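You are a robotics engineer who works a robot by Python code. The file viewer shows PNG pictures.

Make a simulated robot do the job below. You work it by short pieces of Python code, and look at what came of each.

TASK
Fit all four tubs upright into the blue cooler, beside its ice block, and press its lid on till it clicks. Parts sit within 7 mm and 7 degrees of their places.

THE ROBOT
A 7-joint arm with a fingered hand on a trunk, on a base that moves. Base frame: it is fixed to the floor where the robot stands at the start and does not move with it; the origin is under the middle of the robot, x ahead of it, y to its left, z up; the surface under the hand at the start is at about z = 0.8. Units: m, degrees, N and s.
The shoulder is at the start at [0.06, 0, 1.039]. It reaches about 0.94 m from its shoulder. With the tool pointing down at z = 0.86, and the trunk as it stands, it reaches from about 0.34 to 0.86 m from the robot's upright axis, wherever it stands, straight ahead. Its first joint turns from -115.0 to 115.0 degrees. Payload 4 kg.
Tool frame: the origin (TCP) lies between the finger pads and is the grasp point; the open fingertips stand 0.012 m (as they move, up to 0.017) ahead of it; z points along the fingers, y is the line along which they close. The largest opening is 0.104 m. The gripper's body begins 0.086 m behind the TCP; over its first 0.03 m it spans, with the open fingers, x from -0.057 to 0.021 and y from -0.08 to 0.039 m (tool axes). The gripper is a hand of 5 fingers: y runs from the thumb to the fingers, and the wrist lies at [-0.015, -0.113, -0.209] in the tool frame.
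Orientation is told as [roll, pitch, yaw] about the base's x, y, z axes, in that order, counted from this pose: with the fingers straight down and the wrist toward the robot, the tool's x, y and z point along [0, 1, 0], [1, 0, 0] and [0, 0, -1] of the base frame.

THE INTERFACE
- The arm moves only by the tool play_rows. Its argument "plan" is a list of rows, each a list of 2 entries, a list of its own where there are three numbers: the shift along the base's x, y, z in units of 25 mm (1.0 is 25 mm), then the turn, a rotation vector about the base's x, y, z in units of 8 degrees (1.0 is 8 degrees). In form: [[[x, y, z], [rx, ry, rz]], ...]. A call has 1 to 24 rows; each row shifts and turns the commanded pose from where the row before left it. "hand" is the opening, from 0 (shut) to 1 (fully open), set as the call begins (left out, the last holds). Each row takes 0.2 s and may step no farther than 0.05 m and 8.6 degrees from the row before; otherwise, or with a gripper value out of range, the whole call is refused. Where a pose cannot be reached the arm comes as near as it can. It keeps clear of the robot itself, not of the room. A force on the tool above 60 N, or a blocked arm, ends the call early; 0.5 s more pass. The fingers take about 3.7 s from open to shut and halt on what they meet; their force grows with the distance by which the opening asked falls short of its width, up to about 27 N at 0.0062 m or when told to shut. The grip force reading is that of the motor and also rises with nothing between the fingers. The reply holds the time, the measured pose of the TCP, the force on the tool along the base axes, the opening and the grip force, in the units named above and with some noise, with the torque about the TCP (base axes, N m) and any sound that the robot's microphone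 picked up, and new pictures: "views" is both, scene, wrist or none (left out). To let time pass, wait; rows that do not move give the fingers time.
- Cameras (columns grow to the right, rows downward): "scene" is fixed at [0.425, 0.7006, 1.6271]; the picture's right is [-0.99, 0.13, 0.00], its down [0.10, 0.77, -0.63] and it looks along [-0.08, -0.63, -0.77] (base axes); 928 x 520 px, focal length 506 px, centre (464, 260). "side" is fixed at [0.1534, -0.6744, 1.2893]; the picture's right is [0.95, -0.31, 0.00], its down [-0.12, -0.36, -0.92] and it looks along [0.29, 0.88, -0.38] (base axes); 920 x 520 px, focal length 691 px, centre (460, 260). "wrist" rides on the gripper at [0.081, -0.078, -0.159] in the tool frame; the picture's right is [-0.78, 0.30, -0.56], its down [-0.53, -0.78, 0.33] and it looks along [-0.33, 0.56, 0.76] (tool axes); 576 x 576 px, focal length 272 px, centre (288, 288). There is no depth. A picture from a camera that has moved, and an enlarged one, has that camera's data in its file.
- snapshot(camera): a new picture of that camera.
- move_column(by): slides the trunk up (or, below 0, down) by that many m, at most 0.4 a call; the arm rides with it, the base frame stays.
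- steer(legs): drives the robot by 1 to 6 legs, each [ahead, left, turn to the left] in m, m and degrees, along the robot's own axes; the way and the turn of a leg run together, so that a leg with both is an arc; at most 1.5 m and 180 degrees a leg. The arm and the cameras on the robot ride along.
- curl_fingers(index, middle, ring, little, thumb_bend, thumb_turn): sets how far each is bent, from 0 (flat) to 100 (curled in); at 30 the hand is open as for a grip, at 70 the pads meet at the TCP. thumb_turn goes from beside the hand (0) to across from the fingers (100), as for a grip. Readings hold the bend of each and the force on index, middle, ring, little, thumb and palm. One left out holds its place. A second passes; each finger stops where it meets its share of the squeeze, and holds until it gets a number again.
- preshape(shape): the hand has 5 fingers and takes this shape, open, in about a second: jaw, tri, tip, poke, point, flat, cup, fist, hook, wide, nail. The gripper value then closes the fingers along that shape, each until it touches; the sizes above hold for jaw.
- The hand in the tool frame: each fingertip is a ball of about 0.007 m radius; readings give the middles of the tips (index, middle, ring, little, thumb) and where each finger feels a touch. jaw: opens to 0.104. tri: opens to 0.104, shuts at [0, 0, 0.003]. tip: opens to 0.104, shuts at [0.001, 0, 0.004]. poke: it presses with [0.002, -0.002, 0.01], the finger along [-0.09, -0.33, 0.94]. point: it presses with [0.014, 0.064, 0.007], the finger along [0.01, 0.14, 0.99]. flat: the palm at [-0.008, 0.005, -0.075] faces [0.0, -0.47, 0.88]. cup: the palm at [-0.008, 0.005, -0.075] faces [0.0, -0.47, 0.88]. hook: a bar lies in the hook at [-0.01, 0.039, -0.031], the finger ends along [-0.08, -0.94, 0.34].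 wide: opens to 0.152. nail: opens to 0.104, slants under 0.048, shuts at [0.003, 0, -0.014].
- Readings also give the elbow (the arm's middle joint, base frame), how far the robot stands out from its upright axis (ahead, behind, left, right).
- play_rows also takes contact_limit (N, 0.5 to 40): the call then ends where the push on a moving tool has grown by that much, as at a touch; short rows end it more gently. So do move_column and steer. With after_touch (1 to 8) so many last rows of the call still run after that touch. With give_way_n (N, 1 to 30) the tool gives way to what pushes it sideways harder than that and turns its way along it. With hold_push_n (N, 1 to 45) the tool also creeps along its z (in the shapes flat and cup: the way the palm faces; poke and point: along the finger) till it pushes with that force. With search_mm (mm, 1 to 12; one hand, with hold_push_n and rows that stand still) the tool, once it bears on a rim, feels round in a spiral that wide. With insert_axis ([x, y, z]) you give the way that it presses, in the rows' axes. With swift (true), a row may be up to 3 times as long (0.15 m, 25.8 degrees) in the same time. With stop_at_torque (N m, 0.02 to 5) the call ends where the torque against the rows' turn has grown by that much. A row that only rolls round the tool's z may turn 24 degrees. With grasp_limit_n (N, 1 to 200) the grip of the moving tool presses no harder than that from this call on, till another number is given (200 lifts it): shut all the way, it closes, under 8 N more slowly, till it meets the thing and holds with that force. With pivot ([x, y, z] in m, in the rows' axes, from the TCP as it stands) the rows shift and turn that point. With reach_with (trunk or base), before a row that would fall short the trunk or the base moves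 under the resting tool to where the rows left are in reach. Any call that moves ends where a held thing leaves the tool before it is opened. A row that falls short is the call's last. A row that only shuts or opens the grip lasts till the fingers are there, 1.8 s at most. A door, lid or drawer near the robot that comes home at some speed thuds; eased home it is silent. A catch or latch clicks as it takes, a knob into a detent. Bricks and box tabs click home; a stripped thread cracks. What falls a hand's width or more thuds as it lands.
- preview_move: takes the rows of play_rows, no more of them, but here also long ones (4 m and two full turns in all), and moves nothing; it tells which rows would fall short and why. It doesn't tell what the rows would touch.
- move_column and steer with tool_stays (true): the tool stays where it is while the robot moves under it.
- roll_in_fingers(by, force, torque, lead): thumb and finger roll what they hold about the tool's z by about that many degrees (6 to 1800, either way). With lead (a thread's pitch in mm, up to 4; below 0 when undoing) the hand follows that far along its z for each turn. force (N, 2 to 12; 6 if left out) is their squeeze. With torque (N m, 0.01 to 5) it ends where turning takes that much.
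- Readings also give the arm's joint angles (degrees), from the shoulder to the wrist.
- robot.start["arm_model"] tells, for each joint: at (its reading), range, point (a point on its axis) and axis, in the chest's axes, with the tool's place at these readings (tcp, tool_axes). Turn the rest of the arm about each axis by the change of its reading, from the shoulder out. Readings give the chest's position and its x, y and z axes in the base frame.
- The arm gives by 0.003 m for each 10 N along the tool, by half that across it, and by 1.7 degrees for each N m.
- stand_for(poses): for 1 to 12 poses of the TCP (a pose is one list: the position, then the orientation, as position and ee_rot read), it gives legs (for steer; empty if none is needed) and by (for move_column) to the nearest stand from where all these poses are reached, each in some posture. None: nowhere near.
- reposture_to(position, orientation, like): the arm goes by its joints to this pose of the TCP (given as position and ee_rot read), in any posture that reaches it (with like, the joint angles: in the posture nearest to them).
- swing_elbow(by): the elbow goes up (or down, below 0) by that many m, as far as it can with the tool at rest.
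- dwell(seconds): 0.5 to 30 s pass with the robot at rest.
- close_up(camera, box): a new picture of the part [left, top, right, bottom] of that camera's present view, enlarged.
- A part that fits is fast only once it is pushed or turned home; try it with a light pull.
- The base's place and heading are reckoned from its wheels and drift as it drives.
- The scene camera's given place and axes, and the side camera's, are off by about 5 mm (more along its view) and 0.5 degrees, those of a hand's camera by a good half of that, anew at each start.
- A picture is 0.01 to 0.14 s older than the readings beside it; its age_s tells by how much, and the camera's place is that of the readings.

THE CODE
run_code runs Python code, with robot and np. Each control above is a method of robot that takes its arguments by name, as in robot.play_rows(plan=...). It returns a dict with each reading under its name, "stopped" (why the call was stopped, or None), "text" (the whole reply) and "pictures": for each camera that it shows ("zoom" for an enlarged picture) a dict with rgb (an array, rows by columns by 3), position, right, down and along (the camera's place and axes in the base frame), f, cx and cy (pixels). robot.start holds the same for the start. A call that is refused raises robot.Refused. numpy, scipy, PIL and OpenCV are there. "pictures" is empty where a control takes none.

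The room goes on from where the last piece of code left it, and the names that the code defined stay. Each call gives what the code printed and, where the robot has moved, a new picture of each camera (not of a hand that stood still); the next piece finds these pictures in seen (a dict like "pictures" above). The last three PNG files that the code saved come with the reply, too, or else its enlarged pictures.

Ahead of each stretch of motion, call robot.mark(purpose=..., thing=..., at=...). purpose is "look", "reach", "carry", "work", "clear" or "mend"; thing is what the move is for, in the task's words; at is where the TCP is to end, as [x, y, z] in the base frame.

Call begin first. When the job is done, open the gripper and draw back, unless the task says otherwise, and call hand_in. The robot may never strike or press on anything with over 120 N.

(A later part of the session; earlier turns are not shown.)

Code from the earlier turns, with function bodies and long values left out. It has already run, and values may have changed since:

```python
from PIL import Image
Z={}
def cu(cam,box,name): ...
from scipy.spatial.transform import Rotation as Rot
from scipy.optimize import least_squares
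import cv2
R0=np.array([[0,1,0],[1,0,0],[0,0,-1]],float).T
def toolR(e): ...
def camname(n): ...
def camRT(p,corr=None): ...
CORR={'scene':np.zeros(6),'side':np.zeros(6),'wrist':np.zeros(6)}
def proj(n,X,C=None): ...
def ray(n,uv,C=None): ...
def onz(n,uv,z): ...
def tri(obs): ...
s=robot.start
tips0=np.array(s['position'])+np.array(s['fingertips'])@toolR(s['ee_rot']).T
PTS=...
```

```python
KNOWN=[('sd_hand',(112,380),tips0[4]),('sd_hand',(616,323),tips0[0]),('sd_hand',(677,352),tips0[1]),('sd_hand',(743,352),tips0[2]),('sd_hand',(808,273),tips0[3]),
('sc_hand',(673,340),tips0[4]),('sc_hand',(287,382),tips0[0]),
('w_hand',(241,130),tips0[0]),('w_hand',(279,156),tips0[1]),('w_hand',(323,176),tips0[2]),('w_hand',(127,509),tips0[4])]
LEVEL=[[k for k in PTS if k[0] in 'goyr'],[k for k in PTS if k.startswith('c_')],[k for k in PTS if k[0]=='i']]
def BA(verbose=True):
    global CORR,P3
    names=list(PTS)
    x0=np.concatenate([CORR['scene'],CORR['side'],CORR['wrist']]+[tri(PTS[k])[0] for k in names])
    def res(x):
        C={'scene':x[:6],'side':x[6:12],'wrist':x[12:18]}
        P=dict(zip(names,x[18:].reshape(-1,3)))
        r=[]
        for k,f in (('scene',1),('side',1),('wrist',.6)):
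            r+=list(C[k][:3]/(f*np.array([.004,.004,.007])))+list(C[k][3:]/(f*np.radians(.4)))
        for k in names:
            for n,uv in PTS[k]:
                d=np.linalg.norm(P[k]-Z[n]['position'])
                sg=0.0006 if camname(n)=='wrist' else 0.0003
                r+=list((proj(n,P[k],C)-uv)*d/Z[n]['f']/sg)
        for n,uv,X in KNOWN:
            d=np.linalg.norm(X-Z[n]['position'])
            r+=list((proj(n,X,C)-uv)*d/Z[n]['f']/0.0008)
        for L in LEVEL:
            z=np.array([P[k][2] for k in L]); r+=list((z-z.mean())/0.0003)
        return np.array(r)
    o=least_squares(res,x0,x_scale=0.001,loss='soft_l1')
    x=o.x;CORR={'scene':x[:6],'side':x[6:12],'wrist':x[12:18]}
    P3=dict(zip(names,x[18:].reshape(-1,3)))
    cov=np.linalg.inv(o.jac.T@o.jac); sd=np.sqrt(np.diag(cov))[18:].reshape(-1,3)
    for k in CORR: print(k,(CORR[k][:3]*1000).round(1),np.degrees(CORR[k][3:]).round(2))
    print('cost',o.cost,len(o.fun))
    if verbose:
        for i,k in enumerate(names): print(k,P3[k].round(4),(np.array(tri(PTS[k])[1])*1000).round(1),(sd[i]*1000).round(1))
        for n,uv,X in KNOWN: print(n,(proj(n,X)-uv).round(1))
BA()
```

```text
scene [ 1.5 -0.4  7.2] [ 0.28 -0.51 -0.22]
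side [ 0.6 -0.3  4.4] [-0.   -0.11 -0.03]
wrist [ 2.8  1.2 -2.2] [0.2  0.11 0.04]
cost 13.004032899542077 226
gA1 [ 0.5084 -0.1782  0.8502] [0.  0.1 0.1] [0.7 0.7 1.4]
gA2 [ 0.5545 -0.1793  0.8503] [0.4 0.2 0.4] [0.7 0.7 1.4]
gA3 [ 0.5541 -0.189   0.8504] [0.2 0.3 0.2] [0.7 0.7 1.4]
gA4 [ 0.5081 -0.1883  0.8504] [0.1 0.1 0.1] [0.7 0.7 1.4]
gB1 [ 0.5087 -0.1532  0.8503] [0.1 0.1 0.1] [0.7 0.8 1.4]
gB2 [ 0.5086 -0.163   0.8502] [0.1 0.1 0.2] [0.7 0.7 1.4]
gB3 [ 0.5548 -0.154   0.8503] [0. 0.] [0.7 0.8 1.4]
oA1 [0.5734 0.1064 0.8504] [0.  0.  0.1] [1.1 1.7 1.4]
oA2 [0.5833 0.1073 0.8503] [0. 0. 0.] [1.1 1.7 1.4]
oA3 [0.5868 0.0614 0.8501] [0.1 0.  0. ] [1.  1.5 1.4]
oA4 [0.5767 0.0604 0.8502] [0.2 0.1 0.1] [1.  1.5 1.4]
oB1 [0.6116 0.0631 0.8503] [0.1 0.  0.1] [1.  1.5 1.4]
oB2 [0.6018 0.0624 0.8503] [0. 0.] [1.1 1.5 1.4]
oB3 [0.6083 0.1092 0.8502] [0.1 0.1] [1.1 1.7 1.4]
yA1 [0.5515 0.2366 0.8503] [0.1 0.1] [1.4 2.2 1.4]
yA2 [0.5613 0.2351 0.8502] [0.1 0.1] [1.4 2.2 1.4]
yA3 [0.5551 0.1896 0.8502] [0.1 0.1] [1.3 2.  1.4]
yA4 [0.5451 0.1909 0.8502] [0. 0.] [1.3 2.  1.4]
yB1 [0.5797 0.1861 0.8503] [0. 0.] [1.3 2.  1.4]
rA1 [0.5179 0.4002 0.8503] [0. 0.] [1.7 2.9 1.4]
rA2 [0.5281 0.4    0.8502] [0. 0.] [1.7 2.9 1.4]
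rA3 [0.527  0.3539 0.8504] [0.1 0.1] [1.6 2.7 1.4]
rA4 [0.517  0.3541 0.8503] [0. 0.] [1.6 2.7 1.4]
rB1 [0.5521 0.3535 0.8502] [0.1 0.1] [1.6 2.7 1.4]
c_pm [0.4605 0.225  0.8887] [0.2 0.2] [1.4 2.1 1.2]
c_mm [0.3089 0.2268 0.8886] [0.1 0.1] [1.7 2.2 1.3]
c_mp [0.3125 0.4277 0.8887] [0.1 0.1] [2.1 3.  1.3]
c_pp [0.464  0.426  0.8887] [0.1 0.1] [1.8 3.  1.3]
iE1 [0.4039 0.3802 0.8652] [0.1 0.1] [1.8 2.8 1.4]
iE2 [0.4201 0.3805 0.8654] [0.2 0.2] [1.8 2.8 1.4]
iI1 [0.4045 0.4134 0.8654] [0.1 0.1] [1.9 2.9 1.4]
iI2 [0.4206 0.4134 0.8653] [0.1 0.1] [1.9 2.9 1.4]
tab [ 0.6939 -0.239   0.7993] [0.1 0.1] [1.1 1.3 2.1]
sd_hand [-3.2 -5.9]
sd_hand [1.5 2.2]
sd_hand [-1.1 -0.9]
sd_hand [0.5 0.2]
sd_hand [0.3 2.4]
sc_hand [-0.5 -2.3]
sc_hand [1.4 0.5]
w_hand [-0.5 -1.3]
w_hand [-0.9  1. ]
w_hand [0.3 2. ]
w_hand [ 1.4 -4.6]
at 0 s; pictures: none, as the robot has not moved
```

```python
def rect(P):
    P=np.array(P)[:,:2]; c=P.mean(0)
    a=((P[1]-P[0])+(P[2]-P[3]))/2; b=((P[3]-P[0])+(P[2]-P[1]))/2
    return 'c',c.round(4),'a',round(np.linalg.norm(a)*1000,1),round(np.degrees(np.arctan2(a[1],a[0])),1),'b',round(np.linalg.norm(b)*1000,1),round(np.degrees(np.arctan2(b[1],b[0])),1)
for nm,n,uvs,z in [
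 ('red','sc_red',[(348,47),(507,31),(515,444),(336,466)],0.848),
 ('yel','sc_y',[(347,103),(573,103),(535,372),(296,372)],0.848),
 ('ora','sc_o',[(288,182),(413,162),(427,344),(296,366)],0.848),
 ('grn','sc_green',[(247,178),(590,151),(594,242),(243,272)],0.848),
 ('grn','w_green',[(361,45),(497,125),(271,525),(101,449)],0.848),
 ('lid','sc_lid2',[(133,94),(743,41),(805,405),(131,470)],0.813),
 ('lid','sd_lid2',[(32,142),(644,43),(879,311),(160,452)],0.813),
 ('ice','sd_c1',[(281,188),(612,153),(663,214),(319,255)],0.865),
 ('rimout','sd_c1',[(67,121),(631,62),(854,324),(198,410)],0.8887),
 ]:
    P=[onz(n,u,z) for u in uvs]; print(nm,rect(P),np.round(P,4)[:,:2].tolist())
print('ice',onz('sc_c2',(166,141),.865),onz('sc_c2',(546,96),.865))
# knob tops
print('y knob',tri([('sd_yo',(306,94)),('sc_y',(457,154))]),tri([('sd_yo',(349,91)),('sc_y',(418,154))]),tri([('sd_yo',(271,43)),('sc_y',(440,256))]),tri([('sd_yo',(312,40)),('sc_y',(401,256))]))
print('g knob',tri([('sd_green',(398,129)),('sc_green',(462,164))]),tri([('sd_green',(553,97)),('sc_green',(365,171))]),tri([('sd_green',(369,101)),('sc_green',(462,180))]))
# floor of cooler
for uv,k in [((199,284),'c_pm'),((691,231),'c_mm')]:
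    for z in [0.803,0.806,0.809,0.812]: print(k,z,(onz('sc_c1',uv,z)-P3[k]).round(4))
# lid handle
print('handle feet',tri([('sd_lid2',(300,245)),('sc_lid2',(583,232))]),tri([('sd_lid2',(564,199)),('sc_lid2',(326,255))]))
print('handle top',tri([('sd_lid2',(345,151)),('sc_lid2',(541,175))]),tri([('sd_lid2',(530,120)),('sc_lid2',(358,190))]))
print('lid corners',tri([('sd_lid2',(32,142)),('sc_lid2',(805,403))]),tri([('sd_lid2',(644,43)),('sc_lid2',(131,468))]),tri([('sd_lid2',(879,311)),('sc_lid2',(133,94))]),tri([('sd_lid2',(160,450)),('sc_lid2',(743,41))]))
for z in [0.8,0.803,0.806]: print('lid bottom',z,onz('sd_lid2',(163,487),z).round(4),onz('sd_lid2',(877,345),z).round(4),onz('sc_lid2',(135,493),z).round(4),onz('sc_lid2',(805,429),z).round(4))
```

```text
red ('c', array([0.535 , 0.3768]), 'a', np.float64(56.1), np.float64(178.6), 'b', np.float64(143.4), np.float64(88.9)) [[0.5616, 0.3043], [0.5056, 0.306], [0.5082, 0.4491], [0.5645, 0.448]]
yel ('c', array([0.5653, 0.2118]), 'a', np.float64(68.3), np.float64(172.1), 'b', np.float64(91.0), np.float64(82.3)) [[0.5932, 0.162], [0.5253, 0.1714], [0.5377, 0.2616], [0.605, 0.2522]]
ora ('c', array([0.5924, 0.0854]), 'a', np.float64(40.3), np.float64(-175.9), 'b', np.float64(74.7), np.float64(94.1)) [[0.6152, 0.0496], [0.575, 0.0467], [0.5696, 0.1212], [0.6098, 0.124]]
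grn ('c', array([ 0.5314, -0.1703]), 'a', np.float64(128.6), np.float64(179.2), 'b', np.float64(51.0), np.float64(89.3)) [[0.5956, -0.1969], [0.4667, -0.1947], [0.4676, -0.1441], [0.5959, -0.1455]]
grn ('c', array([ 0.5313, -0.1713]), 'a', np.float64(47.3), np.float64(-90.4), 'b', np.float64(127.9), np.float64(179.2)) [[0.5955, -0.1485], [0.5949, -0.196], [0.4673, -0.1939], [0.4674, -0.1469]]
lid ('c', array([ 0.4219, -0.0056]), 'a', np.float64(225.7), np.float64(179.1), 'b', np.float64(172.6), np.float64(88.9)) [[0.5332, -0.0936], [0.3074, -0.0901], [0.3108, 0.0826], [0.5363, 0.0789]]
lid ('c', array([0.4252, 0.0086]), 'a', np.float64(226.9), np.float64(-1.0), 'b', np.float64(174.3), np.float64(-91.0)) [[0.3133, 0.0975], [0.5402, 0.094], [0.5371, -0.0806], [0.3101, -0.0766]]
ice ('c', array([0.4124, 0.3978]), 'a', np.float64(99.4), np.float64(-0.7), 'b', np.float64(53.6), np.float64(-90.3)) [[0.363, 0.4258], [0.462, 0.4234], [0.4621, 0.371], [0.3623, 0.3711]]
rimout ('c', array([0.3866, 0.3299]), 'a', np.float64(167.0), np.float64(-0.2), 'b', np.float64(211.6), np.float64(-90.7)) [[0.3044, 0.4365], [0.4716, 0.4348], [0.4686, 0.2243], [0.3019, 0.2238]]
ice [0.46196355 0.37116611 0.865     ] [0.36220472 0.37268886 0.865     ]
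y knob (array([0.55733704, 0.19549936, 0.86405643]), [np.float64(0.00014721367693809083), np.float64(0.00014721367693822028)]) (array([0.56857108, 0.19394099, 0.86399741]), [np.float64(3.375293368174953e-05), np.float64(3.3752933682015354e-05)]) (array([0.56222668, 0.2291048 , 0.86354769]), [np.float64(0.00028895441879658163), np.float64(0.00028895441879649175)]) (array([0.57321494, 0.22759543, 0.86353867]), [np.float64(0.00020897809300239112), np.float64(0.00020897809300244238)])
g knob (array([ 0.51349091, -0.17562784,  0.86405537]), [np.float64(0.0003286677480309344), np.float64(0.0003286677480308901)]) (array([ 0.54874741, -0.17619463,  0.86413501]), [np.float64(9.650476369851543e-05), np.float64(9.650476369855568e-05)]) (array([ 0.51326863, -0.16612905,  0.8643734 ]), [np.float64(7.248739265320804e-05), np.float64(7.248739265323728e-05)])
c_pm 0.803 [ 0.0002 -0.0075 -0.0857]
c_pm 0.806 [ 0.0001 -0.0057 -0.0827]
c_pm 0.809 [-0.0001 -0.004  -0.0797]
c_pm 0.812 [-0.0002 -0.0022 -0.0767]
c_mm 0.803 [-0.0014 -0.007  -0.0856]
c_mm 0.806 [-0.0009 -0.0052 -0.0826]
c_mm 0.809 [-0.0005 -0.0035 -0.0796]
c_mm 0.812 [-0.0001 -0.0017 -0.0766]
handle feet (array([3.77213434e-01, 7.78058701e-04, 8.19108215e-01]), [np.float64(0.00015214221785566026), np.float64(0.00015214221785572393)]) (array([ 0.46688522, -0.00094876,  0.81897257]), [np.float64(3.510708345888527e-05), np.float64(3.510708345898052e-05)])
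handle top (array([3.91136967e-01, 3.21054351e-04, 8.50783395e-01]), [np.float64(0.000833024689561303), np.float64(0.0008330246895614169)]) (array([ 0.45324023, -0.00107842,  0.85097961]), [np.float64(0.00048399150983126024), np.float64(0.00048399150983116613)])
lid corners (array([0.31136335, 0.08677724, 0.81959506]), [np.float64(0.00021485453367146268), np.float64(0.0002148545336716032)]) (array([0.53511688, 0.08327551, 0.81968107]), [np.float64(0.0002910591275343941), np.float64(0.0002910591275345814)]) (array([ 0.53236823, -0.08790691,  0.81886571]), [np.float64(4.416885125814205e-06), np.float64(4.416885125712421e-06)]) (array([ 0.30829428, -0.08378518,  0.81945051]), [np.float64(5.940870266339251e-05), np.float64(5.9408702663263936e-05)])
lid bottom 0.8 [ 0.3109 -0.0757  0.8   ] [ 0.5379 -0.0801  0.8   ] [0.537  0.0787 0.8   ] [0.3106 0.0829 0.8   ]
lid bottom 0.803 [ 0.31   -0.0794  0.803 ] [ 0.5356 -0.0837  0.803 ] [0.5366 0.081  0.803 ] [0.311  0.0851 0.803 ]
lid bottom 0.806 [ 0.309 -0.083  0.806] [ 0.5332 -0.0874  0.806 ] [0.5361 0.0833 0.806 ] [0.3114 0.0874 0.806 ]
at 0 s; pictures: none, as the robot has not moved
```

```python
from scipy.spatial import ConvexHull
from scipy.ndimage import map_coordinates, gaussian_filter
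SG=np.array([[i,j,k] for i in(-1,1) for j in(-1,1) for k in(-1,1)],float)
def poseR(q): return Rot.from_euler('z',q[3],degrees=True).as_matrix() if len(q)==4 else Rot.from_rotvec(np.radians([q[4],q[5],0])).as_matrix()@Rot.from_euler('z',q[3],degrees=True).as_matrix()
def corners(q,dim):
    # q: x,y,z of the top face's middle, yaw of the long side, tilt x, tilt y ; dim L,W,T,r
    L,W,T,r=dim
    loc=SG*np.array([L/2-r,W/2-r,max(T/2-r,1e-5)])+[0,0,-T/2]
    return loc@poseR(q).T+np.array(q[:3])
def sil(n,q,dim,step=0.002,margin=0.002):
    C=corners(q,dim); uv=proj(n,C); h=ConvexHull(uv).vertices; c=ray(n,(0,0))[0]; out=[]
    cen=C.mean(0)
    for a,b in zip(h,np.roll(h,-1)):
        l=np.linalg.norm(C[a]-C[b])
        if l<0.02: continue
        nn=np.cross(C[a]-c,C[b]-c); nn/=np.linalg.norm(nn); sg=1 if nn@(C[a]-cen)>0 else -1
        for t in np.arange(margin,l-margin,step):
            out.append((a,b,sg,C[a]+(C[b]-C[a])*t/l+sg*nn*dim[3],sg*nn))
    return out
HUE={'red':(358,12,.45),'yel':(48,10,.6),'ora':(20,10,.55),'grn':(130,25,.3)}
def colmask(n,col):
    hsv=cv2.cvtColor(Z[n]['rgb'].astype(np.float32)/255,cv2.COLOR_RGB2HSV)
    h,dh,s=HUE[col]
    return ((np.abs((hsv[...,0]-h+180)%360-180)<dh)&(hsv[...,1]>s)&(hsv[...,2]>.08)).astype(np.float32)
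def edgepts(n,col,q,dim,w):
    m=gaussian_filter(colmask(n,col),0.7); im=Z[n]['rgb'].astype(np.float32); H,W=m.shape; o=[]
    ts=np.arange(-w-.001,w+.001,0.00005)
    for a,b,sg,X,nn in sil(n,q,dim):
        uv=proj(n,X+ts[:,None]*nn)-0.5
        if uv.min()<1 or uv[:,0].max()>W-2 or uv[:,1].max()>H-2: continue
        v=map_coordinates(m,[uv[:,1],uv[:,0]],order=1)
        i=np.where((v[:-1]>=.5)&(v[1:]<.5))[0]
        if len(i)==0 or v[-1]>.5: continue
        i=i[-1]
        if i<16 or i>len(ts)-17: continue
        pr=np.stack([map_coordinates(im[...,k],[uv[:,1],uv[:,0]],order=1) for k in range(3)],1)
        g=np.linalg.norm(gaussian_filter(np.gradient(pr,axis=0),(3,0)),axis=1)
        j=i-10+np.argmax(g[i-10:i+11])
        o.append((a,b,sg,uv[j]+0.5,ray(n,uv[j]+0.5)[1]))
    return o
def fit(col,views,q,dim,free,freedim=(),ws=(0.005,0.002,0.001),draw=None,prior=None,ep=None,quiet=False):
    q=np.array(q,float);dim=np.array(dim,float); free=list(free);freedim=list(freedim); q0=q.copy(); ep=ep or edgepts
    for w in ws:
        E={n:ep(n,col,q,dim,w) for n in views}
        A={n:(np.array([e[0] for e in v]),np.array([e[1] for e in v]),np.array([e[2] for e in v]),np.array([e[4] for e in v]),ray(n,(0,0))[0]) for n,v in E.items() if v}
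        def res(x):
            qq=q.copy();dd=dim.copy();qq[free]=x[:len(free)];dd[freedim]=x[len(free):]
            C=corners(qq,dd);r=[]
            for n,(a,b,sg,d,c) in A.items():
                e=C[b]-C[a]; nn=np.cross(d,e); nn/=np.linalg.norm(nn,axis=1)[:,None]
                r.append((-sg*((C[a]-c)*nn).sum(1)-dd[3])*1000)
            if prior is not None: r.append((qq-q0)/np.array(prior)*0.3)
            return np.concatenate(r)
        sc=np.array([.001,.001,.001,1,1,1])[free].tolist()+[.001]*len(freedim)
        o=least_squares(res,np.r_[q[free],dim[freedim]],loss='cauchy',f_scale=max(0.2,w*200),x_scale=sc)
        q[free]=o.x[:len(free)];dim[freedim]=o.x[len(free):]
    if not quiet: print(col,'q',q[:3].round(4),q[3:].round(2),'dim',(dim*1000).round(1),'n',{n:len(v) for n,v in E.items()},'med',np.median(np.abs(o.fun)).round(2))
    if draw:
        ims=[]
        for n in views:
            im=Z[n]['rgb'].copy()
            for s_ in sil(n,q,dim): cv2.circle(im,tuple(int(v) for v in proj(n,s_[3])),1,(255,255,255),-1)
            for e in E[n]: cv2.circle(im,tuple(int(v) for v in e[3]),1,(255,0,255),-1)
            ims.append(cv2.copyMakeBorder(im,0,0,0,928-im.shape[1],cv2.BORDER_CONSTANT))
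        Image.fromarray(np.vstack(ims)).save(draw)
    return q,dim
Q={'red':[.535,.3768,.8501,88.8,0,0],'yel':[.5653,.2118,.8501,82.2,0,0],'ora':[.5924,.0854,.8501,94.1,0,0],'grn':[.5313,-.1713,.8501,-.8,0,0]}
D={'red':[.142,.056,.005,.002],'yel':[.089,.068,.005,.002],'ora':[.073,.04,.005,.002],'grn':[.127,.047,.005,.002]}
V={'red':['sc_red','sd_red'],'yel':['sc_y','sd_yo'],'ora':['sc_o','sd_yo','w_or'],'grn':['sc_green','sd_green','w_green']}
for k in Q: fit(k,V[k],Q[k],D[k],[0,1,2,3],[0,1,2,3] if k in('grn','ora') else [0,1,2],draw='fit_%s.png'%k if k in('grn','red') else None)
```

```text
red q [0.535  0.3768 0.8497] [88.9  0.   0. ] dim [143.   55.9   5.3   2. ] n {'sc_red': 184, 'sd_red': 183} med 0.08
yel q [0.5659 0.2118 0.8501] [82.1  0.   0. ] dim [88.1 67.1  6.6  2. ] n {'sc_y': 141, 'sd_yo': 137} med 0.04
ora q [0.5925 0.0848 0.8496] [94.28  0.    0.  ] dim [72.8 39.7  5.1  1.5] n {'sc_o': 100, 'sd_yo': 69, 'w_or': 84} med 0.06
grn q [ 0.5314 -0.1711  0.8492] [-0.89  0.    0.  ] dim [127.9  47.9   4.4   1.1] n {'sc_green': 146, 'sd_green': 164, 'w_green': 164} med 0.05
at 0 s; pictures: fit_red.png, fit_grn.png
```

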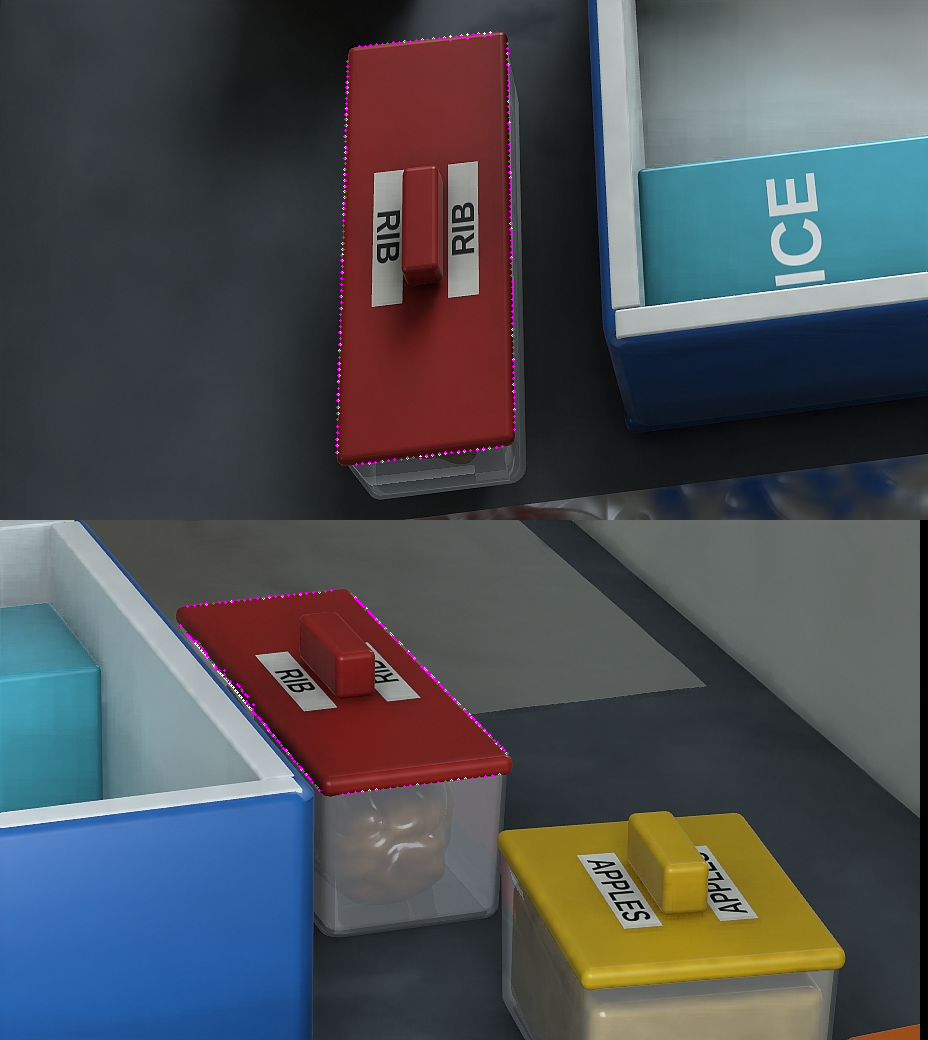

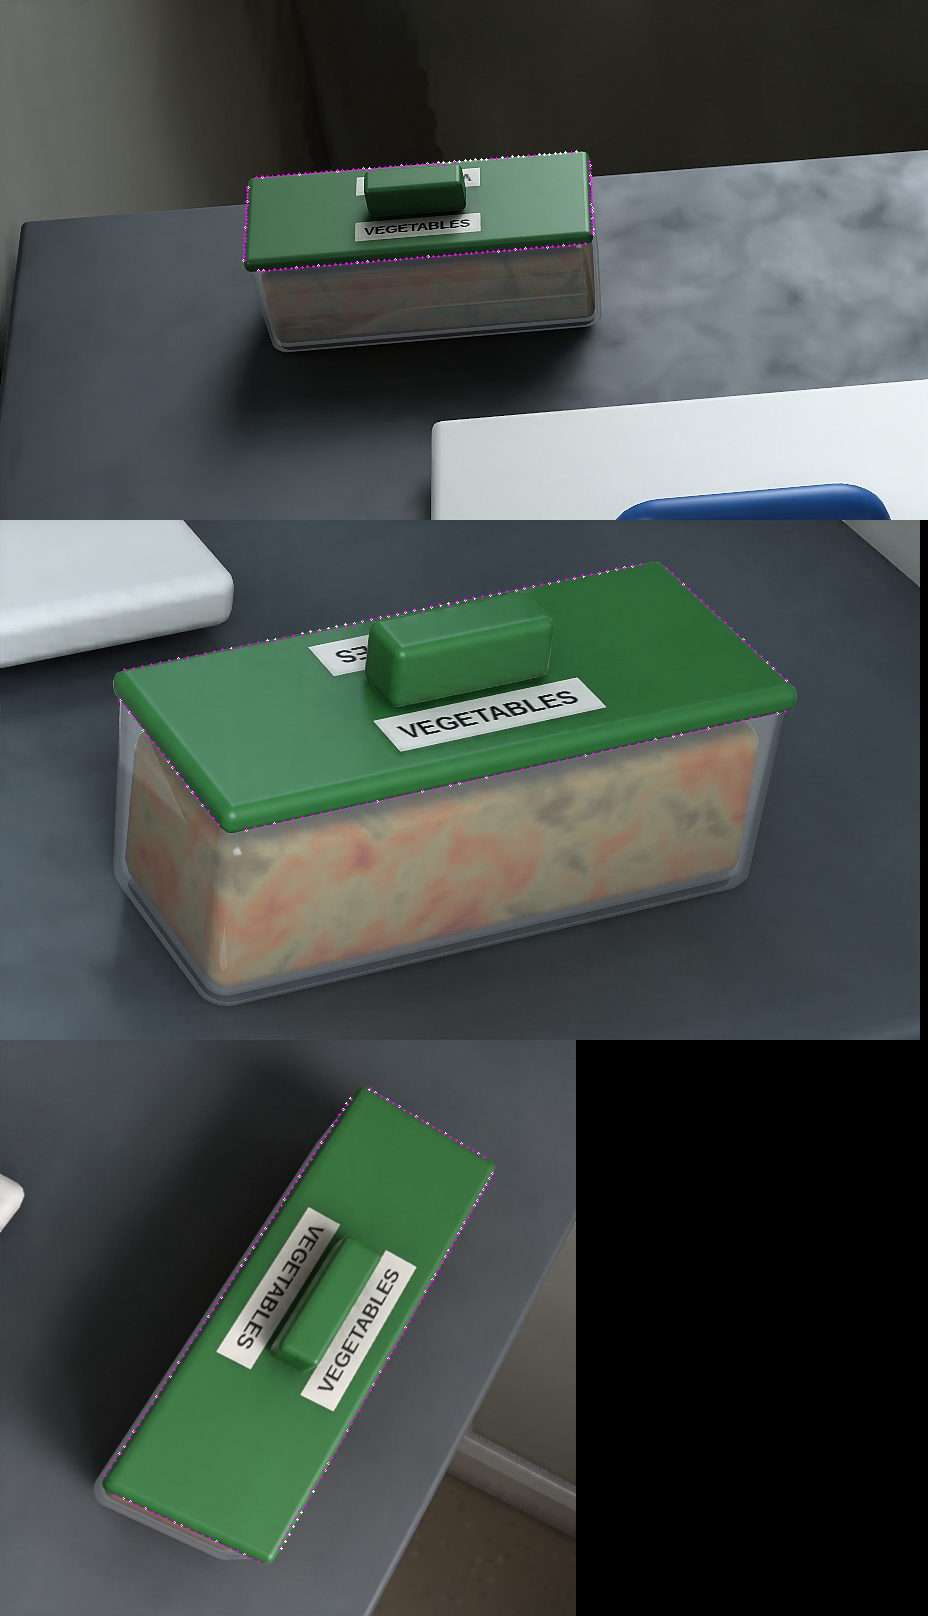

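```python
for k in Q: 
    Q[k],D[k]=fit(k,V[k],Q[k],D[k],[0,1,2,3],[0,1])
def ontoolx(n,uv,x,s):
    c,d=ray(n,uv); Rt=toolR(s['ee_rot']); c=Rt.T@(c-np.array(s['position'])); d=Rt.T@d
    return c+d*(x-c[0])/d[0]
s=robot.start
for nm,n,uv,x in [('iMCP','sc_hand',(327,110),.012),('iPIP','sc_hand',(305,269),.017),('iDIP','sc_hand',(292,345),.015),('iPIP','sd_hand',(608,130),.0),('iDIP','sd_hand',(631,252),-.001),
   ('mMCP','sc_hand',(313,70),-.009),('mPIP','sc_hand',(236,225),-.001),('mDIP','sc_hand',(249,317),-.002),
   ('tIP','sc_hand',(645,290),.009),('tIP','sd_hand',(176,270),-.009),('tMCP','sd_hand',(210,75),0.),('tMCP','sc_hand',(591,180),0.),('tCMC','sc_hand',(525,60),0.)]:
    print(nm,n,ontoolx(n,uv,x,s).round(4))
for o in ([('sd_hand',(210,75)),('sc_hand',(591,180))],):
    X,e=tri(o); print(toolR(s['ee_rot']).T@(X-s['position']),e)
for yaw in [0,90,-90,180]:
    for nm,p in [('red',[.535,.377,.862]),('redpl',[.432,.298,.877]),('grn',[.531,-.171,.862]),('grnpl',[.337,.362,.877]),('yel',[.566,.212,.862]),('yelpl',[.356,.262,.877])]:
        r=robot.stand_for(poses=[p+[0,0,yaw]]); print(yaw,nm,r['text'].replace('\n',' | ')[:150])
```

```text
red q [0.535  0.3768 0.8495] [88.9  0.   0. ] dim [143.1  56.    5.    2. ] n {'sc_red': 184, 'sd_red': 183} med 0.08
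yel q [0.5657 0.2113 0.8495] [82.09  0.    0.  ] dim [90.3 67.9  5.   2. ] n {'sc_y': 144, 'sd_yo': 139} med 0.14
ora q [0.5925 0.0848 0.8495] [94.25  0.    0.  ] dim [73.3 40.1  5.   2. ] n {'sc_o': 100, 'sd_yo': 69, 'w_or': 83} med 0.07
grn q [ 0.5314 -0.1712  0.8495] [-0.9  0.   0. ] dim [128.1  48.2   5.    2. ] n {'sc_green': 143, 'sd_green': 164, 'w_green': 164} med 0.06
iMCP sc_hand [ 0.012   0.0294 -0.0805]
iPIP sc_hand [ 0.017   0.0443 -0.0373]
iDIP sc_hand [ 0.015   0.0531 -0.0133]
iPIP sd_hand [ 0.      0.0441 -0.0372]
iDIP sd_hand [-0.001   0.0528 -0.0133]
mMCP sc_hand [-0.009   0.0335 -0.0823]
mPIP sc_hand [-0.001   0.0637 -0.0428]
mDIP sc_hand [-0.002   0.0663 -0.0138]
tIP sc_hand [ 0.009  -0.0529 -0.0196]
tIP sd_hand [-0.009  -0.0525 -0.0198]
tMCP sd_hand [ 0.     -0.0436 -0.0526]
tMCP sc_hand [ 0.     -0.041  -0.0497]
tCMC sc_hand [ 0.     -0.0271 -0.0855]
[ 0.00402805 -0.04114246 -0.0517157 ] [np.float64(6.791309337237907e-05), np.float64(6.791309337231372e-05)]
0 red legs: [] | by: 0.0
0 redpl legs: [] | by: 0.0
0 grn legs: [] | by: 0.0
0 grnpl legs: [] | by: 0.0
0 yel legs: [] | by: 0.0
0 yelpl legs: [] | by: 0.0
90 red legs: [] | by: 0.0
90 redpl legs: [] | by: 0.0
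90 grn legs: [] | by: 0.0
90 grnpl legs: [] | by: 0.0
90 yel legs: [] | by: 0.0
90 yelpl legs: [] | by: 0.0
-90 red legs: [[0.075, 0.15, 0.0]] | by: 0.0
-90 redpl legs: [] | by: 0.0
-90 grn legs: [] | by: 0.0
-90 grnpl legs: [] | by: 0.0
-90 yel legs: [[0.0, 0.075, 0.0]] | by: 0.0
-90 yelpl legs: [] | by: 0.0
180 red legs: [[0.075, 0.225, 0.0]] | by: 0.0
180 redpl legs: [[0.0, 0.075, 0.0]] | by: 0.0
180 grn legs: [[0.075, 0.075, 0.0]] | by: 0.0
180 grnpl legs: [] | by: 0.0
180 yel legs: [[0.075, 0.075, 0.0]] | by: 0.0
180 yelpl legs: [] | by: 0.0
at 0 s; pictures: scene, wrist, side
```

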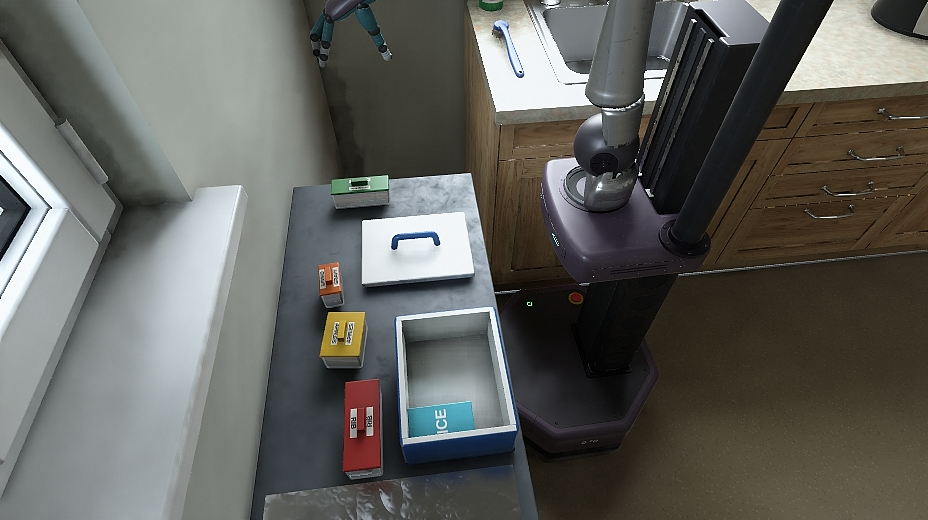

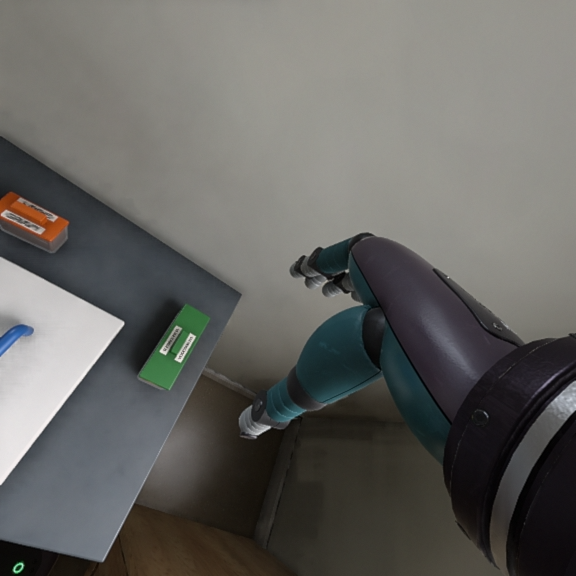

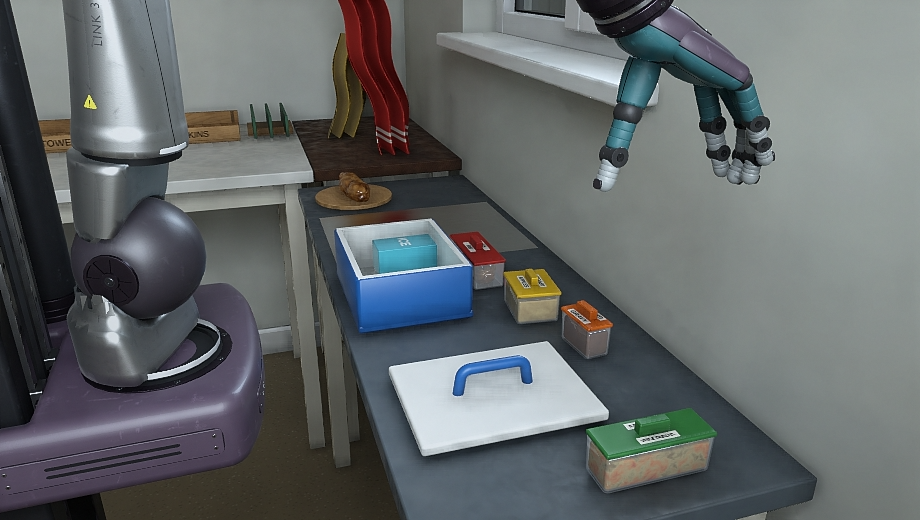

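```python
Z['sc_full']=robot.start['pictures']['scene'];Z['sd_full']=robot.start['pictures']['side']
cu('side',[430,0,700,150],'sd_sill');cu('scene',[110,150,330,275],'sc_sill')
for z in [1.05,1.1,1.15,1.2]:
    print(z,onz('sc_full',(245,186),z).round(3),onz('sc_full',(172,500),z).round(3),onz('sd_full',(438,35),z).round(3),onz('sd_full',(640,88),z).round(3))
def linefit(n,p0,p1,w=4,sign=0):
    im=Z[n]['rgb'].astype(np.float32).mean(2); p0=np.array(p0,float);p1=np.array(p1,float)
    d=(p1-p0)/np.linalg.norm(p1-p0); nn=np.array([-d[1],d[0]]); ts=np.arange(-w,w+.01,.1); o=[]
    for t in np.linspace(.08,.92,40):
        c=p0+(p1-p0)*t; pr=0
        for k in range(-3,4):
            uv=c+k*d+ts[:,None]*nn-.5; pr=pr+map_coordinates(im,[uv[:,1],uv[:,0]],order=1)
        g=gaussian_filter(np.gradient(pr),6); g=np.abs(g) if sign==0 else g*sign
        o.append(c+ts[np.argmax(g)]*nn)
    return np.array(o)
for nm,n,a,b in [('-y','sc_c1',(175,155),(702,99)),('-y','sd_c1',(224,402),(822,327)),('+y','sc_c2',(166,318),(780,241)),('+y','sd_c1',(101,128),(615,74)),
                 ('+x','sc_c1',(175,155),(195,519)),('+x','sc_c2',(149,1),(166,318)),('+x','sd_c1',(615,74),(822,327)),('-x','sc_c1',(702,99),(774,519)),('-x','sc_c2',(735,1),(781,238)),('-x','sd_c1',(101,128),(224,402))]:
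    P=np.array([onz(n,u,.8887) for u in linefit(n,a,b)])
    if 'y' in nm: k=np.polyfit(P[:,0]-.3865,P[:,1],1); print(nm,n,round(k[1],4),np.degrees(k[0]).round(2))
    else: k=np.polyfit(P[:,1]-.3264,P[:,0],1); print(nm,n,round(k[1],4),-np.degrees(k[0]).round(2))
for nm,n,a,b in [('ice-y','sc_c2',(170,139),(544,95)),('ice-x','sc_c2',(546,98),(570,266)),('ice-x','sd_c1',(281,190),(318,255))]:
    P=np.array([onz(n,u,.8645) for u in linefit(n,a,b)]);print(nm,P[:20].mean(0).round(4),P[20:].mean(0).round(4))
HUE['yel']=(48,10,.75)
Q['yel'],D['yel']=fit('yel',V['yel'],Q['yel'],D['yel'],[0,1,2,3],[0,1],draw='fit_y.png')
```

```text
sd_sill (520, 920, 3) 2354.8 102.2 885.9
sc_sill (520, 928, 3) 2104.2 1479.0 457.6
1.05 [0.691 0.032 1.05 ] [0.704 0.516 1.05 ] [1.013 2.182 1.05 ] [1.033 0.691 1.05 ]
1.1 [0.667 0.09  1.1  ] [0.679 0.532 1.1  ] [0.832 1.583 1.1  ] [0.848 0.405 1.1  ]
1.15 [0.644 0.148 1.15 ] [0.655 0.548 1.15 ] [0.652 0.983 1.15 ] [0.664 0.118 1.15 ]
1.2 [0.62  0.206 1.2  ] [0.63  0.563 1.2  ] [0.472 0.384 1.2  ] [ 0.48  -0.168  1.2  ]
-y sc_c1 0.225 -0.82
-y sd_c1 0.2253 -0.76
+y sc_c2 0.4272 -0.84
+y sd_c1 0.4281 -0.73
+x sc_c1 0.4623 -1.05
+x sc_c2 0.4625 -0.59
+x sd_c1 0.4616 -0.96
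-x sc_c1 0.3108 -0.95
-x sc_c2 0.3107 -0.82
-x sd_c1 0.3104 -0.83
ice-y [0.4331 0.3716 0.8645] [0.3908 0.3723 0.8645]
ice-x [0.3624 0.3862 0.8645] [0.3628 0.4056 0.8645]
ice-x [0.362  0.4093 0.8645] [0.3616 0.3863 0.8645]
yel q [0.5655 0.2111 0.8497] [82.1  0.   0. ] dim [91.  67.7  5.   2. ] n {'sc_y': 117, 'sd_yo': 138} med 0.06
at 0 s; pictures: sd_sill.png, sc_sill.png, fit_y.png
```

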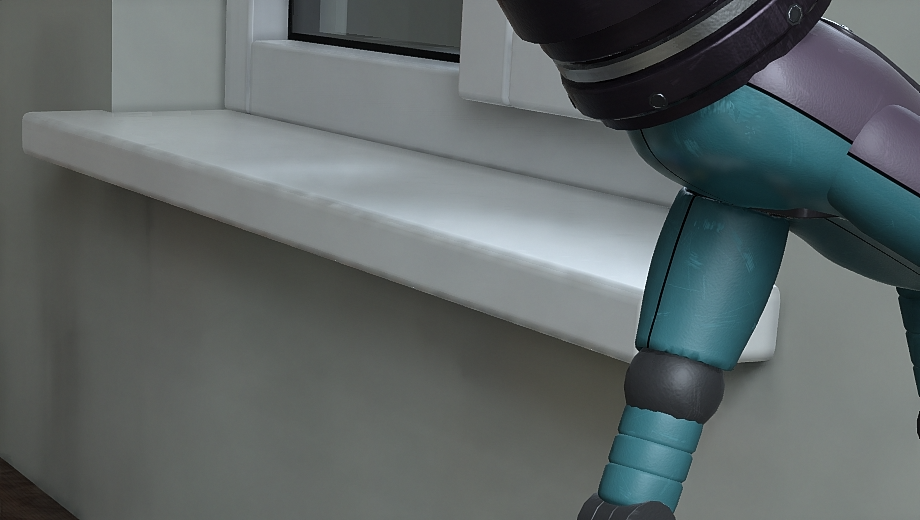

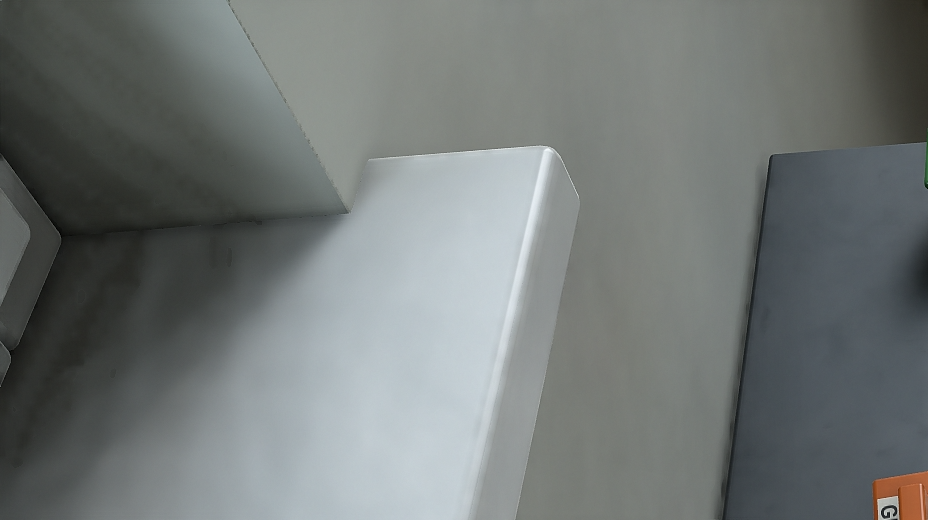

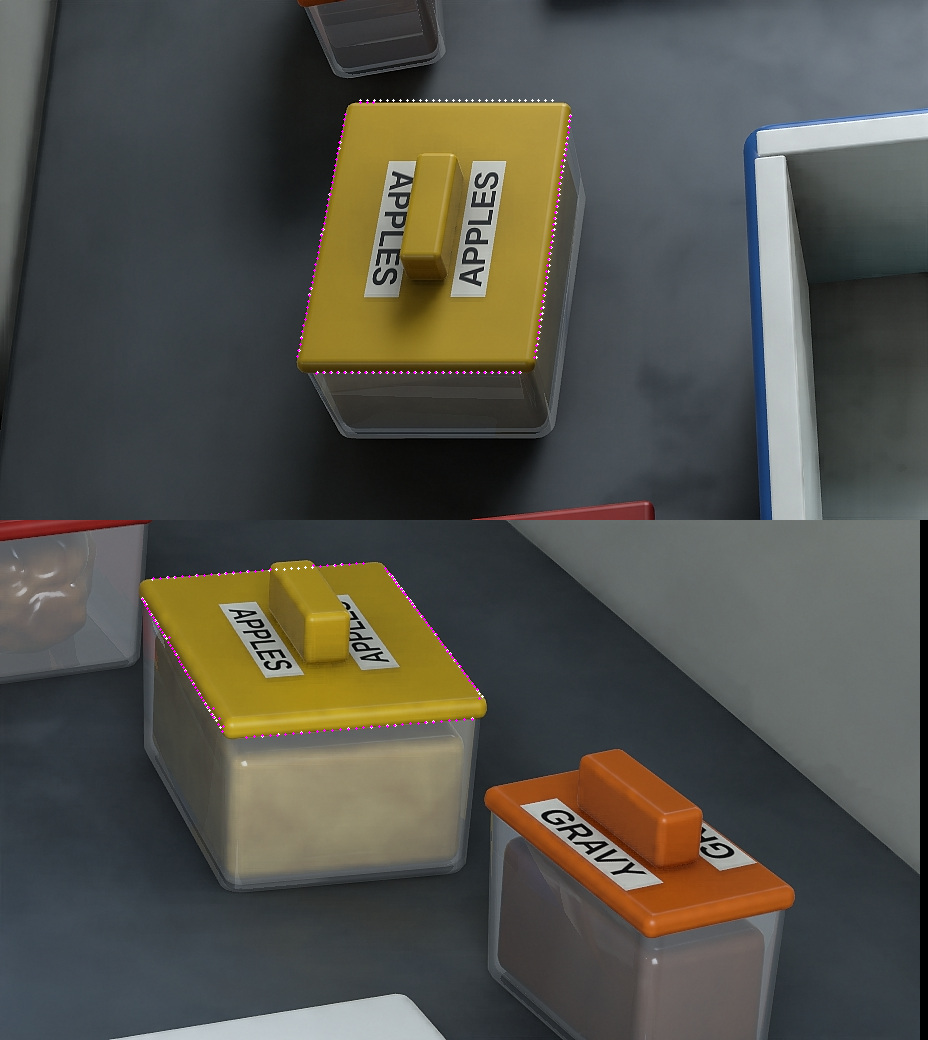

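```python
HUE['yel']=(48,10,.6)
Q['yel'][2]=.8495
Q['yel'],D['yel']=fit('yel',['sc_y'],Q['yel'],D['yel'],[0,1,3],[0,1])
CC=np.array([.3865,.3263]);CY=-0.85
def cool(u,v): 
    a=np.radians(CY); return CC+np.array([u*np.cos(a)-v*np.sin(a),u*np.sin(a)+v*np.cos(a)])
def uncool(p):
    a=np.radians(CY); d=np.array(p[:2])-CC; return np.array([d[0]*np.cos(a)+d[1]*np.sin(a),-d[0]*np.sin(a)+d[1]*np.cos(a)])
cmd={'p':np.array(robot.start['position']),'R':Rot.from_euler('xyz',[0,0,0],degrees=True)}
last=robot.start
def show(r,keys=('time_s','stopped','position','ee_rot','force','ft_torque','opening','grip_force','finger forces','fingertips','joint angles','chest position')):
    print({k:r.get(k) for k in keys})
    for l in r['text'].split('\n'):
        if any(w in l.lower() for w in('sound','heard','click','thud','touch','short')): print('  >>',l)
def E(e): return Rot.from_euler('xyz',e,degrees=True)
def mkrows(wps,e=None,vmax=0.2,wmax=38,blend=0.04,rspan=(0,1),n=None,ramp=2.0):
    P=[cmd['p']]+[np.array(w,float) for w in wps]; pts=[P[0]]
    for i in range(1,len(P)-1):
        a=P[i-1]-P[i];b=P[i+1]-P[i];la=np.linalg.norm(a);lb=np.linalg.norm(b)
        A=P[i]+a/la*min(blend,la*(.95 if i==1 else .5));B=P[i]+b/lb*min(blend,lb*(.95 if i==len(P)-2 else .5))
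        pts+=[(1-t)**2*A+2*t*(1-t)*P[i]+t*t*B for t in np.linspace(0,1,20)]
    pts=np.array(pts+[P[-1]]); s=np.r_[0,np.cumsum(np.linalg.norm(np.diff(pts,axis=0),axis=1)+1e-9)]
    R1=cmd['R'] if e is None else (e if isinstance(e,Rot) else E(e)); rv=np.degrees((R1*cmd['R'].inv()).as_rotvec())
    N=n or 1
    while True:
        k=np.arange(N)+.5; v=np.minimum(1,np.minimum(k,N-k)/ramp); f=np.r_[0,np.cumsum(v)]/v.sum()
        X=np.stack([np.interp(f*s[-1],s,pts[:,j]) for j in range(3)],1); g=np.clip((f-rspan[0])/(rspan[1]-rspan[0]),0,1)
        dX=np.diff(X,axis=0);dg=np.diff(g)
        if np.linalg.norm(dX,axis=1).max()<=vmax*.2 and dg.max()*np.linalg.norm(rv)<=wmax*.2: break
        N+=1
    return [[(a/.025).tolist(),(rv*b/8).tolist()] for a,b in zip(dX,dg)],P[-1],R1
def go(wps,e=None,vmax=0.2,wmax=41,blend=0.04,rspan=(0,1),n=None,still=0,pre=0,preview=False,**kw):
    global last
    rows,p,R1=mkrows(wps,e,vmax,wmax,blend,rspan,n); rows=[[[0,0,0],[0,0,0]]]*pre+rows+[[[0,0,0],[0,0,0]]]*still
    if preview: print(len(rows),robot.preview_move(plan=rows)['text']);return
    assert len(rows)<=24,len(rows)
    last=r=robot.play_rows(plan=rows,**kw)
    if r['stopped']: cmd['p']=np.array(r['position']);cmd['R']=E(r['ee_rot'])
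    else: cmd['p']=p;cmd['R']=R1
    print(len(rows),'rows; cmd',p.round(4),R1.as_euler('xyz',degrees=True).round(2)); show(r); return r
def look(cam,X,name,zoom=6,save=True):
    if cam=='wrist':
        Z['w_full']=robot.snapshot(camera='wrist')['pictures']['wrist']; n='w_full'
    else: n='sc_full' if cam=='scene' else 'sd_full'
    H,W=Z[n]['rgb'].shape[:2]; u,v=proj(n,X); w=W/zoom;h=H/zoom
    l=int(np.clip(u-w/2,0,W-w-1));t=int(np.clip(v-h/2,0,H-h-1))
    Z[name]=robot.close_up(camera=cam,box=[l,t,int(l+w+.99),int(t+h+.99)])['pictures']['zoom']
    if save: Image.fromarray(Z[name]['rgb']).save(name+'.png')
g=np.array([Q['grn'][0],Q['grn'][1]-0.001,0.8625])
robot.mark(purpose='reach',thing='green tub',at=g.tolist())
last=robot.preshape(shape='tip');show(last)
tp=np.array(last['fingertips']); print('tip mid',(tp[0]+tp[4])/2)
go([g+[0,0,.1],g+[0,0,.022]],[0,0,-0.9],blend=.07,hand=0.54)
look('scene',g+[0,0,.02],'sc_a');look('side',g+[0,0,.02],'sd_a',4);look('wrist',g,'w_a',2)
```

```text
yel q [0.5659 0.2119 0.8495] [82.08  0.    0.  ] dim [89.1 67.4  5.   2. ] n {'sc_y': 141} med 0.04
{'time_s': 0.9, 'stopped': None, 'position': [0.4964, -0.195, 1.134], 'ee_rot': [0.0, 0.1, 0.0], 'force': [0.0, -0.1, -0.2], 'ft_torque': [-0.02, -0.03, 0.0], 'opening': 0.1029, 'grip_force': 0.0, 'finger forces': [0.1, 0.0, 0.0, 0.0, 0.0, 0.0], 'fingertips': [[0.0009, 0.058, 0.0028], [-0.009, -0.0029, -0.0417], [-0.0248, -0.007, -0.0516], [-0.037, -0.0093, -0.0549], [-0.0003, -0.0592, 0.0013]], 'joint angles': [22.0, 6.2, -12.2, 91.1, 26.1, 53.7, -43.8], 'chest position': [0.0, -0.0004, 1.0389]}
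tip mid [ 0.0003  -0.0006   0.00205]
9 rows; cmd [ 0.5314 -0.1722  0.8845] [ 0.   0.  -0.9]
{'time_s': 3.8, 'stopped': None, 'position': [0.5304, -0.172, 0.8832], 'ee_rot': [0.1, -0.1, -0.9], 'force': [-0.5, 0.4, 0.9], 'ft_torque': [-0.03, 0.03, -0.02], 'opening': 0.0544, 'grip_force': 0.1, 'finger forces': [0.0, 0.0, 0.0, 0.0, 0.1, 0.0], 'fingertips': [[0.0003, 0.0355, 0.0048], [-0.0097, -0.0031, -0.047], [-0.0246, -0.0068, -0.0552], [-0.0369, -0.0083, -0.0615], [0.0001, -0.0359, 0.0033]], 'joint angles': [32.9, 27.8, 6.5, 109.3, 55.0, 16.0, -77.1], 'chest position': [0.0004, -0.0006, 1.0389]}
at 4 s; pictures: scene, wrist, side, sc_a.png, sd_a.png, w_a.png
```

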